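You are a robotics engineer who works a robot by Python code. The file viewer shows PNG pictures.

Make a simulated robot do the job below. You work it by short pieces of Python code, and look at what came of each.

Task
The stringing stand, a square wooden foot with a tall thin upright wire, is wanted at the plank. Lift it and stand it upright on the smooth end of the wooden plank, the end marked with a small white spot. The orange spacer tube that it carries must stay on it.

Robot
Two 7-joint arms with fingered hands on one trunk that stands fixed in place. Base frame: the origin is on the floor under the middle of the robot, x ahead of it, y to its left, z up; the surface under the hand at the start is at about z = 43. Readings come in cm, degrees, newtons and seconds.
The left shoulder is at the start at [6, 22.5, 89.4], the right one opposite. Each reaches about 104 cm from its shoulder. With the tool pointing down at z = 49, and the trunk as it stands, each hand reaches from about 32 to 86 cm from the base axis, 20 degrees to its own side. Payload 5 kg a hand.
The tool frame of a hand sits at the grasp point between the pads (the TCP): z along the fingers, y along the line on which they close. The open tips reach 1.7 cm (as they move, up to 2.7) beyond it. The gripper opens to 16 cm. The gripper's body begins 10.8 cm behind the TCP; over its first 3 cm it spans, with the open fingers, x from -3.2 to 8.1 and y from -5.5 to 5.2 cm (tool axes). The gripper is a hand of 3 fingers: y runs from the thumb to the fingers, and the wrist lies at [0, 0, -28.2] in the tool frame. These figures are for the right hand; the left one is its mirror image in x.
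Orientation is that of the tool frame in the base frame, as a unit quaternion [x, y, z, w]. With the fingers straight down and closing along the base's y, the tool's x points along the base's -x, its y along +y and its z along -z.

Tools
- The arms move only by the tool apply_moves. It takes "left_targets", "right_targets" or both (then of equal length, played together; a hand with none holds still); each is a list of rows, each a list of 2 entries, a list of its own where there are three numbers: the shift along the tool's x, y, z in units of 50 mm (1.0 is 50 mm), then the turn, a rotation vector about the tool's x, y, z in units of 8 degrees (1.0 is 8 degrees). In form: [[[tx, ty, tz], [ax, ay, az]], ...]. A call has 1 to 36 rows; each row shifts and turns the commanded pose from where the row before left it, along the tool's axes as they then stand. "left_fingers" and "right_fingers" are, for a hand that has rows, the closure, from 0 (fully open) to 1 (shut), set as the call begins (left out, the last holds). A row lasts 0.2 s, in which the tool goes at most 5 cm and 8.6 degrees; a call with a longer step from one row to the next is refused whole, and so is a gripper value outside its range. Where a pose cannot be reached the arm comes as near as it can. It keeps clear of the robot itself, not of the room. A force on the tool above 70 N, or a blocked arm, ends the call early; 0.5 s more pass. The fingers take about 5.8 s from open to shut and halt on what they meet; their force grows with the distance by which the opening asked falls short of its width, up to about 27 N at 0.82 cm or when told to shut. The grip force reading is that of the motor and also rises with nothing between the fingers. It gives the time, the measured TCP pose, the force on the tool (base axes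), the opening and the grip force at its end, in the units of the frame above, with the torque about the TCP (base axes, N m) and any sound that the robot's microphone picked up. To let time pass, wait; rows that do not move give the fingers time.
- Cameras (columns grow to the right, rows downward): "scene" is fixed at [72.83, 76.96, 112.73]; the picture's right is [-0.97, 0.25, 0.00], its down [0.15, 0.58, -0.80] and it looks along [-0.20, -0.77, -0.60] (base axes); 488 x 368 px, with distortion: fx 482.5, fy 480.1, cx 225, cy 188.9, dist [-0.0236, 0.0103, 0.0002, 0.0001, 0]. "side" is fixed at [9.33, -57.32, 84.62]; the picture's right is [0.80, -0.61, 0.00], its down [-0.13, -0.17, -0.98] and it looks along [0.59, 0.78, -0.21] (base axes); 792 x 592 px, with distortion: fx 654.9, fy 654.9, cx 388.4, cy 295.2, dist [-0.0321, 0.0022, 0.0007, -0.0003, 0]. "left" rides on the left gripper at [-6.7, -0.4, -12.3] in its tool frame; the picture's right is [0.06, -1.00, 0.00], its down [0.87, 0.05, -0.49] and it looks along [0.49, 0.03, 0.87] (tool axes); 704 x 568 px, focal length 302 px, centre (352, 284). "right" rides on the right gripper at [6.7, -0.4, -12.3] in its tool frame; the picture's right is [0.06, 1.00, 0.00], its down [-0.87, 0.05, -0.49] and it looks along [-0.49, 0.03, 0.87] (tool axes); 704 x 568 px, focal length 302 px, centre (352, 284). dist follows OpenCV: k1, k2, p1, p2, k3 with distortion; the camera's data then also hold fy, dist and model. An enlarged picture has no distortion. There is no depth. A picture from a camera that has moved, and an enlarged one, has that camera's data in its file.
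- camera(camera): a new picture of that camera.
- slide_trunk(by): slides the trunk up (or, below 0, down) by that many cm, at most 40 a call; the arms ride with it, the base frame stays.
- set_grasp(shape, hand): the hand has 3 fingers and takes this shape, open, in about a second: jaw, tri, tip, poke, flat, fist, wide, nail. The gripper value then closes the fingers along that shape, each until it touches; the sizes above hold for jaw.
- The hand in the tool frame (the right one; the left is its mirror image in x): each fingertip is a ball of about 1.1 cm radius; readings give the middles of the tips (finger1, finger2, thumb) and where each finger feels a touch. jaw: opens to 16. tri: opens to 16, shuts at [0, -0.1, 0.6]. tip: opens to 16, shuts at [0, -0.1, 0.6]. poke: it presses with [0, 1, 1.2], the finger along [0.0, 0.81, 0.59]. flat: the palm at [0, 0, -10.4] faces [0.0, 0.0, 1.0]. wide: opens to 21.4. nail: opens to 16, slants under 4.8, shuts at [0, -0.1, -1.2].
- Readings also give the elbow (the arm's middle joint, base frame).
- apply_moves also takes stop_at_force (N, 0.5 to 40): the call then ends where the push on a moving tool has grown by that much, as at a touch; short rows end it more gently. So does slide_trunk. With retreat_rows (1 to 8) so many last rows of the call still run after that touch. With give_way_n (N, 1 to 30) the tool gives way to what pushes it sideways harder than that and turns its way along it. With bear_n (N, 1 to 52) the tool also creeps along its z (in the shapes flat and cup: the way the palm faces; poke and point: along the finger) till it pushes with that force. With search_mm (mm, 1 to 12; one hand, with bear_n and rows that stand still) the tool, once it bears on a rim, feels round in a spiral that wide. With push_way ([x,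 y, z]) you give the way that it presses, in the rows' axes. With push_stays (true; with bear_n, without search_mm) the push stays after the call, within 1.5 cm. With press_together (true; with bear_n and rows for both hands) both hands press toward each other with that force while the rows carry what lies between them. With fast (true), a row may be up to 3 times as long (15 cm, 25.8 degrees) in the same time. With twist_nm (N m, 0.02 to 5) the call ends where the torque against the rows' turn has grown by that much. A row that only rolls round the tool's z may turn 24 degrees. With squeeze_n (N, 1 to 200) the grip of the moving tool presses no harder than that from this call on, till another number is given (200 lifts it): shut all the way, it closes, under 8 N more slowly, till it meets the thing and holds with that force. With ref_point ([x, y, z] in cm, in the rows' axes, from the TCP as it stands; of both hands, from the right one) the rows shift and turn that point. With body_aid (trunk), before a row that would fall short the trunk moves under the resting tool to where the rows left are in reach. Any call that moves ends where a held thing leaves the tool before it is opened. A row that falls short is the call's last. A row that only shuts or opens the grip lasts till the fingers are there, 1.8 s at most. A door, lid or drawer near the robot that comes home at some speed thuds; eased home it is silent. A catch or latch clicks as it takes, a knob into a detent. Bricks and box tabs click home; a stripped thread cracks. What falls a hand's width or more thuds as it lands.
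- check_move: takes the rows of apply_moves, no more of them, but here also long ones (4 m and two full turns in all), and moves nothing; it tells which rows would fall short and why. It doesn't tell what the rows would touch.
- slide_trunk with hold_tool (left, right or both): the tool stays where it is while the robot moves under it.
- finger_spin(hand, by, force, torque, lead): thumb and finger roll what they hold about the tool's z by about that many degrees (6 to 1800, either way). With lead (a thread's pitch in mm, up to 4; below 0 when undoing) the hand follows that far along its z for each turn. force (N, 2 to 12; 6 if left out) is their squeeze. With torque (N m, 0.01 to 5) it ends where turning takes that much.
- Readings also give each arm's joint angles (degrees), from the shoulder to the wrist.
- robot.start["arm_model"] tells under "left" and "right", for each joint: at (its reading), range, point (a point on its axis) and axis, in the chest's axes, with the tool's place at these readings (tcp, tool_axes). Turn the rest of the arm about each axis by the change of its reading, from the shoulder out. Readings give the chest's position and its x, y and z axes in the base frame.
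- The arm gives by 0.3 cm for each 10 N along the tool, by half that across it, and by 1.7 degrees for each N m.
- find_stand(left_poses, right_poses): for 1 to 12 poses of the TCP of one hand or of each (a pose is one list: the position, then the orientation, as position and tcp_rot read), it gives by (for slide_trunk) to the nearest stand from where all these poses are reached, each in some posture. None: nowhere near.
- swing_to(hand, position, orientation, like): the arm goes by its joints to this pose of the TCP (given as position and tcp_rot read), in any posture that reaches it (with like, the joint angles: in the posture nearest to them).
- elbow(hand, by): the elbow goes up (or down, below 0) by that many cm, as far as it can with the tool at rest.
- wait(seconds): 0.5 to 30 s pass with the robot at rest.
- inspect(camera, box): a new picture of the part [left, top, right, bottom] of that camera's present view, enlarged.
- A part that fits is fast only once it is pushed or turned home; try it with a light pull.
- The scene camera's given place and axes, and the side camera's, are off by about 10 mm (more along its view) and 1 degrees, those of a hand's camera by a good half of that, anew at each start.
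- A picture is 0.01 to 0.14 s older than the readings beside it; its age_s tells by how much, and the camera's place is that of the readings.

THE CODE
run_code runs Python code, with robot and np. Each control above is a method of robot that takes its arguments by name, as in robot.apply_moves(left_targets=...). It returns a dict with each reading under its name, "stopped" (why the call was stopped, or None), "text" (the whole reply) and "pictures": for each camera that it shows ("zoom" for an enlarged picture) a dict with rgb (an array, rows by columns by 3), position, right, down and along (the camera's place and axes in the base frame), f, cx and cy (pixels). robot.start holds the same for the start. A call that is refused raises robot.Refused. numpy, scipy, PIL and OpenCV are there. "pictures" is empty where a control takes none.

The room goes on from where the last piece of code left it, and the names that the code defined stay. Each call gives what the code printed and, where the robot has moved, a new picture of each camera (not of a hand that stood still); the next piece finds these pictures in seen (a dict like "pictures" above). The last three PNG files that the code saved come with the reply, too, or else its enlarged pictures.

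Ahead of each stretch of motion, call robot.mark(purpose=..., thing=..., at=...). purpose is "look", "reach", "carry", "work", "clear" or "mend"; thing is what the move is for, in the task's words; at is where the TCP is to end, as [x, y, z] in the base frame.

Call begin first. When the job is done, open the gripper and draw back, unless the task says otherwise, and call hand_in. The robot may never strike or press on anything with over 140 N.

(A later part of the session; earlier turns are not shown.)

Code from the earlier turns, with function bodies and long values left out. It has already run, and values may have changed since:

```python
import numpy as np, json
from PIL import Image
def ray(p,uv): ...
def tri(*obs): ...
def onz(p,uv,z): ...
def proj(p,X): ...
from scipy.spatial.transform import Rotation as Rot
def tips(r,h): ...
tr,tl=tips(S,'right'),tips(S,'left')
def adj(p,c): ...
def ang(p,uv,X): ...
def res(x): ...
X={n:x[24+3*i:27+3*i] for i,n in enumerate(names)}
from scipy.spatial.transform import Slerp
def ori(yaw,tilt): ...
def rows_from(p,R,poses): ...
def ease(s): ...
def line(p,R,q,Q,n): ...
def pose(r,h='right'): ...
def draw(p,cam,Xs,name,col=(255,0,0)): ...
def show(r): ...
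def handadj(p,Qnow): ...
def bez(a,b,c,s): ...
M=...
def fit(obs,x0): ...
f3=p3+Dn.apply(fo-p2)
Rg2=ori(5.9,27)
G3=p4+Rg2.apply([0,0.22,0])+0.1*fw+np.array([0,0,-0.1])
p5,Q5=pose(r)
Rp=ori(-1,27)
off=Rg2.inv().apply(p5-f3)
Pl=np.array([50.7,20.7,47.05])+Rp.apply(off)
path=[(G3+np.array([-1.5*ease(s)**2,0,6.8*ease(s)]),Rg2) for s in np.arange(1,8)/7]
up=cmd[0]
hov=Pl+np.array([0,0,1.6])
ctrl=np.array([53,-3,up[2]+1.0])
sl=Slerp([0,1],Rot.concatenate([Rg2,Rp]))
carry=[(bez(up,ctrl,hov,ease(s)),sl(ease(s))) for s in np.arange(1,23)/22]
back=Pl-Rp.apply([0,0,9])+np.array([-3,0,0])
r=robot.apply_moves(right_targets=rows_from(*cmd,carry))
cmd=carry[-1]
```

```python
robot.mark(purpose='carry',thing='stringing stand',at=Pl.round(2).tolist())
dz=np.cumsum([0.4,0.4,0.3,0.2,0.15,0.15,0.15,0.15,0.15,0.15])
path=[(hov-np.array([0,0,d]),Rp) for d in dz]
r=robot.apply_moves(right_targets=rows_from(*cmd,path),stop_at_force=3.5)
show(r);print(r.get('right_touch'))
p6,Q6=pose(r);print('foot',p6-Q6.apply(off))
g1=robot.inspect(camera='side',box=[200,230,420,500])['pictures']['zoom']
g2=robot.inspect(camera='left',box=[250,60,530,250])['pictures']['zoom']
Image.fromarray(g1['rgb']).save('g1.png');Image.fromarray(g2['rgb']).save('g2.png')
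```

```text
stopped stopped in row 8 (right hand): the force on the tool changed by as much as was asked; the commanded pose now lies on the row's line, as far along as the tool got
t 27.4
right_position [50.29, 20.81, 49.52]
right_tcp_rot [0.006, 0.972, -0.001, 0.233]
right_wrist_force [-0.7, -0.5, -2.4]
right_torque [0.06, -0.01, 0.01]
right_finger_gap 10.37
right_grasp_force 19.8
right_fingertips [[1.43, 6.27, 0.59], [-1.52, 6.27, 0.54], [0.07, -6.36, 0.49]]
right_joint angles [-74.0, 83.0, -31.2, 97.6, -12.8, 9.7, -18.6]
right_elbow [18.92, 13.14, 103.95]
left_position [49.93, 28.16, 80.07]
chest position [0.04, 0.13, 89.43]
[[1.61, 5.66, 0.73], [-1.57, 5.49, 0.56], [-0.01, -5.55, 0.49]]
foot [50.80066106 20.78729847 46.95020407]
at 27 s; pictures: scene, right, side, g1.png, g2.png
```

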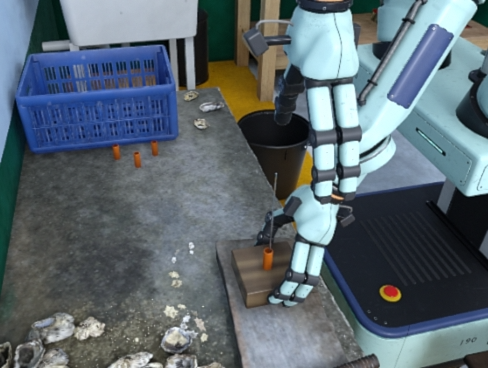

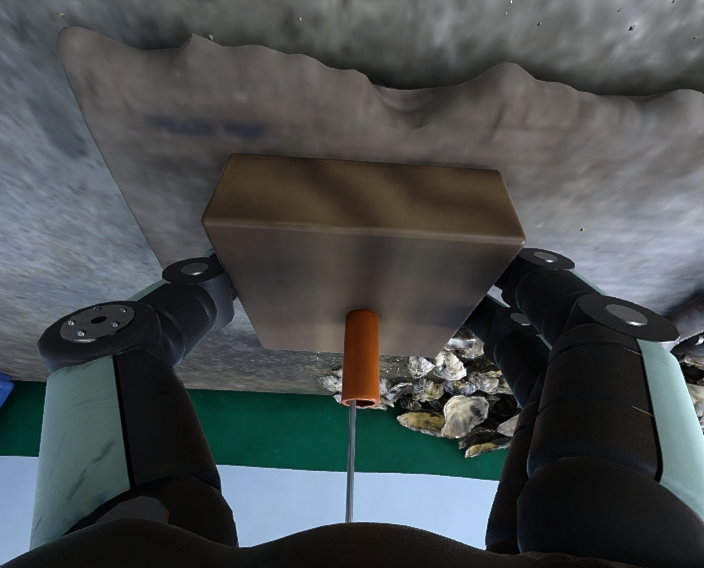

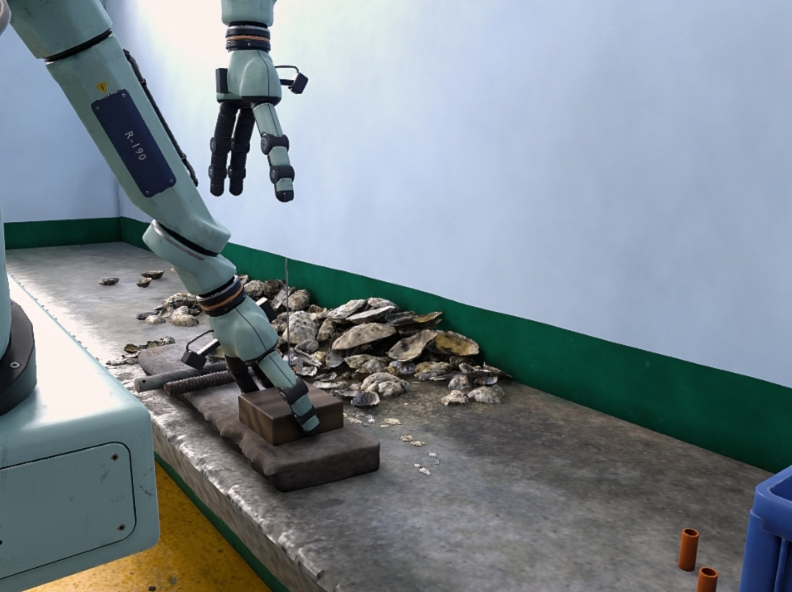

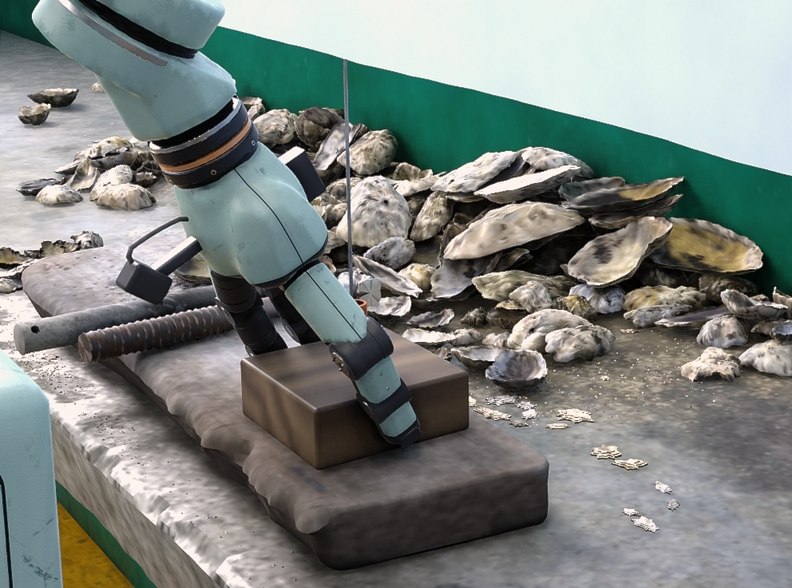

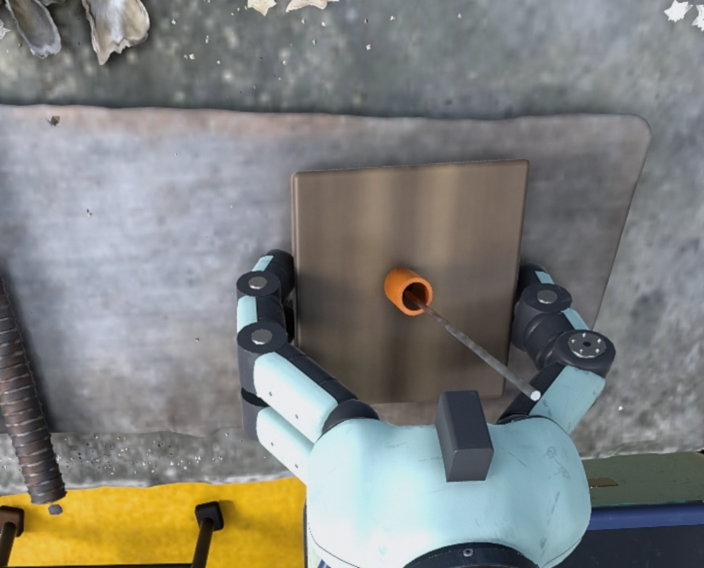

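```python
cmd=(p6.copy(),Rp)
end=np.array([41.5,6.0,63.0]);ctrl=p6-Rp.apply([0,0,13])+np.array([-3,0,0])
def bez3(a,b,c,d,s): return (1-s)**3*a+3*s*(1-s)**2*b+3*s*s*(1-s)*c+s**3*d
c1=p6-Rp.apply([0,0,8])+np.array([-0.5,0,0]);c2=np.array([41.0,20.8,62.0])
path=[(bez3(p6,c1,c2,end,ease(s)),Rp) for s in np.arange(1,13)/12]
for q,Q in path: print(q.round(1),(q+Q.apply([-1.5,8,.7])).round(1),(q+Q.apply([1.5,8,.7])).round(1))
ck=robot.check_move(right_targets=rows_from(*cmd,path))['text'];print(ck)
if ck.startswith('every row is in reach'):
    robot.mark(purpose='clear',thing='stringing stand',at=end.tolist())
    r=robot.apply_moves(right_targets=[[[0,0,0],[0,0,0]]],right_fingers=0.08);show(r)
    if r['right_finger_gap']>13:
        r=robot.apply_moves(right_targets=rows_from(*cmd,path),right_fingers=0.0);cmd=path[-1];show(r)
```

```text
[50.  20.8 49.9] [51.8 28.8 50. ] [49.2 28.8 48.6]
[49.4 20.8 51.1] [51.2 28.8 51.1] [48.5 28.8 49.8]
[48.3 20.8 52.7] [50.1 28.7 52.8] [47.4 28.8 51.4]
[47.  20.6 54.7] [48.8 28.5 54.7] [46.1 28.6 53.4]
[45.5 20.  56.7] [47.3 28.  56.7] [44.7 28.1 55.4]
[44.2 19.  58.6] [46.  26.9 58.6] [43.3 27.  57.3]
[43.  17.2 60.2] [44.8 25.2 60.2] [42.1 25.2 58.9]
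[42.1 14.8 61.4] [43.9 22.8 61.4] [41.3 22.8 60.1]
[41.7 11.9 62.2] [43.4 19.9 62.3] [40.8 19.9 60.9]
[41.5  9.1 62.7] [43.3 17.  62.8] [40.6 17.1 61.4]
[41.5  6.9 62.9] [43.3 14.8 63. ] [40.6 14.9 61.6]
[41.5  6.  63. ] [43.3 14.  63.1] [40.6 14.  61.7]
every row is in reach
right fingertips at the last pose, as now bent (base frame): [[40.5, 12.4, 61.9], [43.2, 12.3, 63.3], [41.6, -0.3, 62.7]]
stopped None
t 29.1
right_position [50.17, 20.78, 49.56]
right_tcp_rot [0.007, 0.972, -0.002, 0.233]
right_wrist_force [-0.3, -0.5, 0.2]
right_torque [-0.01, 0.02, -0.01]
right_finger_gap 14.73
right_grasp_force 0.1
right_fingertips [[1.48, 8.47, 0.64], [-1.47, 8.4, 0.7], [0.01, -8.57, 0.59]]
right_joint angles [-74.2, 83.1, -31.2, 97.6, -12.8, 9.9, -18.5]
right_elbow [18.78, 12.86, 103.52]
left_position [49.93, 28.16, 80.08]
chest position [0.04, 0.13, 89.44]
stopped None
t 32.0
right_position [41.53, 6.17, 63.15]
right_tcp_rot [0.011, 0.973, -0.001, 0.232]
right_wrist_force [0.0, -0.2, -0.1]
right_torque [0.0, -0.01, -0.06]
right_finger_gap 15.99
right_grasp_force 0.1
right_fingertips [[1.51, 8.93, 0.57], [-1.52, 9.05, 0.75], [0.0, -9.14, 0.57]]
right_joint angles [-85.8, 58.2, -40.8, 134.4, -14.4, -2.3, -17.8]
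right_elbow [11.16, 4.32, 119.4]
left_position [49.93, 28.16, 80.08]
chest position [0.04, 0.12, 89.44]
at 32 s; pictures: scene, right, side
```

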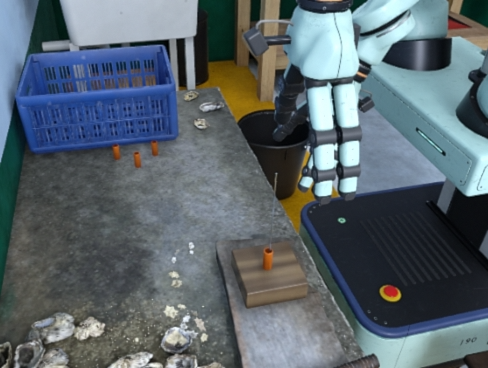

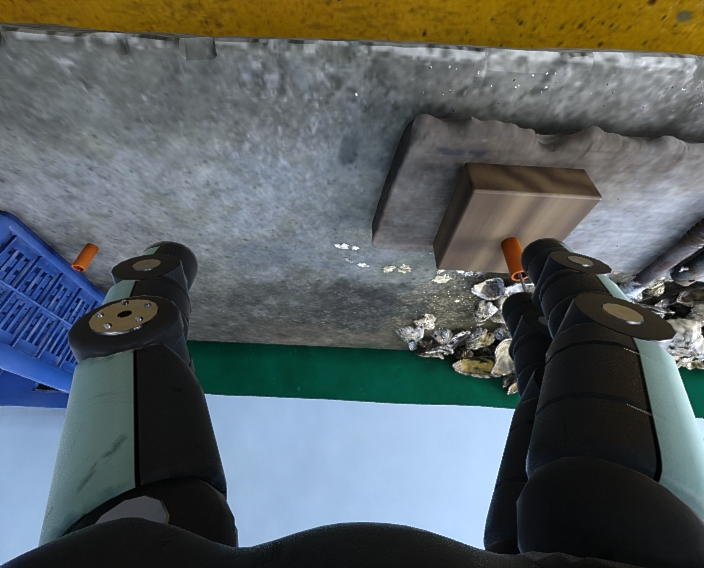

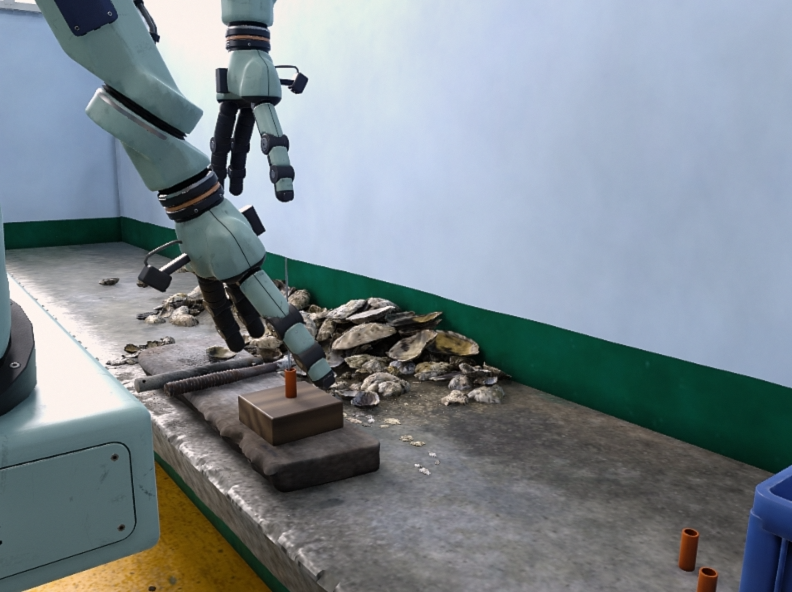

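```python
g1=robot.inspect(camera='side',box=[200,230,420,500])['pictures']['zoom']
g2=robot.inspect(camera='left',box=[250,60,530,250])['pictures']['zoom']
g3=robot.inspect(camera='scene',box=[200,160,340,330])['pictures']['zoom']
ff=np.array([50.7,20.78,47.0]);FF=Rot.from_euler('z',-1,degrees=True)
Xs=[ff+FF.apply(M[n]) for n in M]+[X['spot']]
draw(g1,'side',Xs,'g1.png');draw(g2,'left',Xs,'g2.png');draw(g3,'scene',Xs,'g3.png')
```

```text
at 32 s; pictures: g1.png, g2.png, g3.png
```

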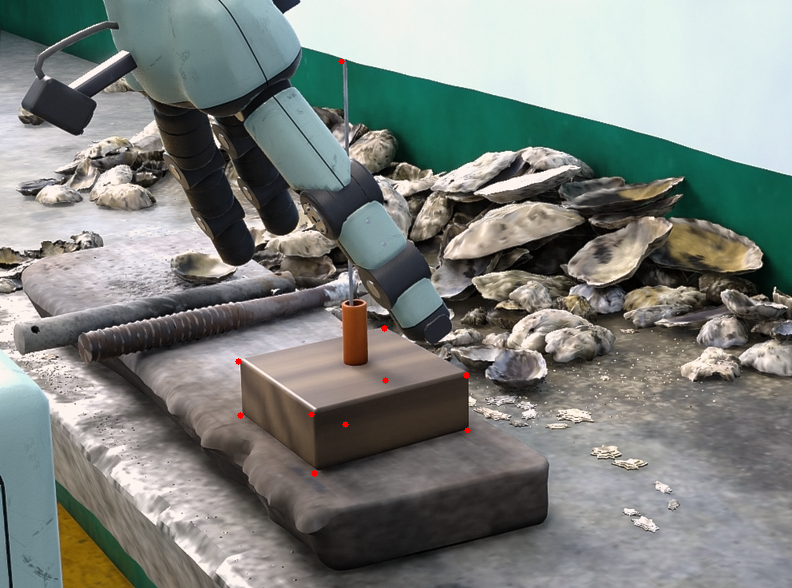

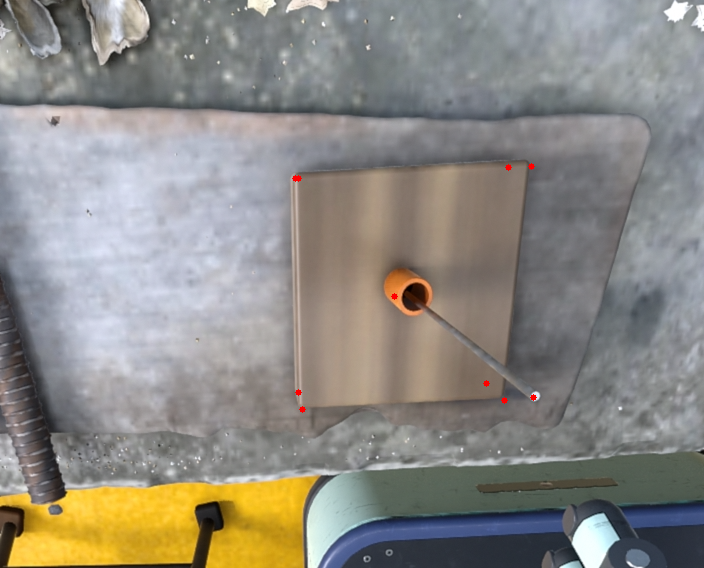

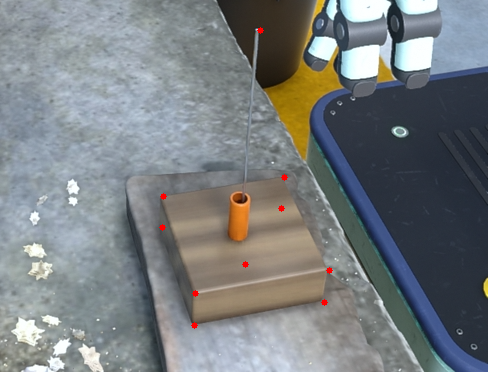

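Request:
hand_in()

```text
Handed in.
```

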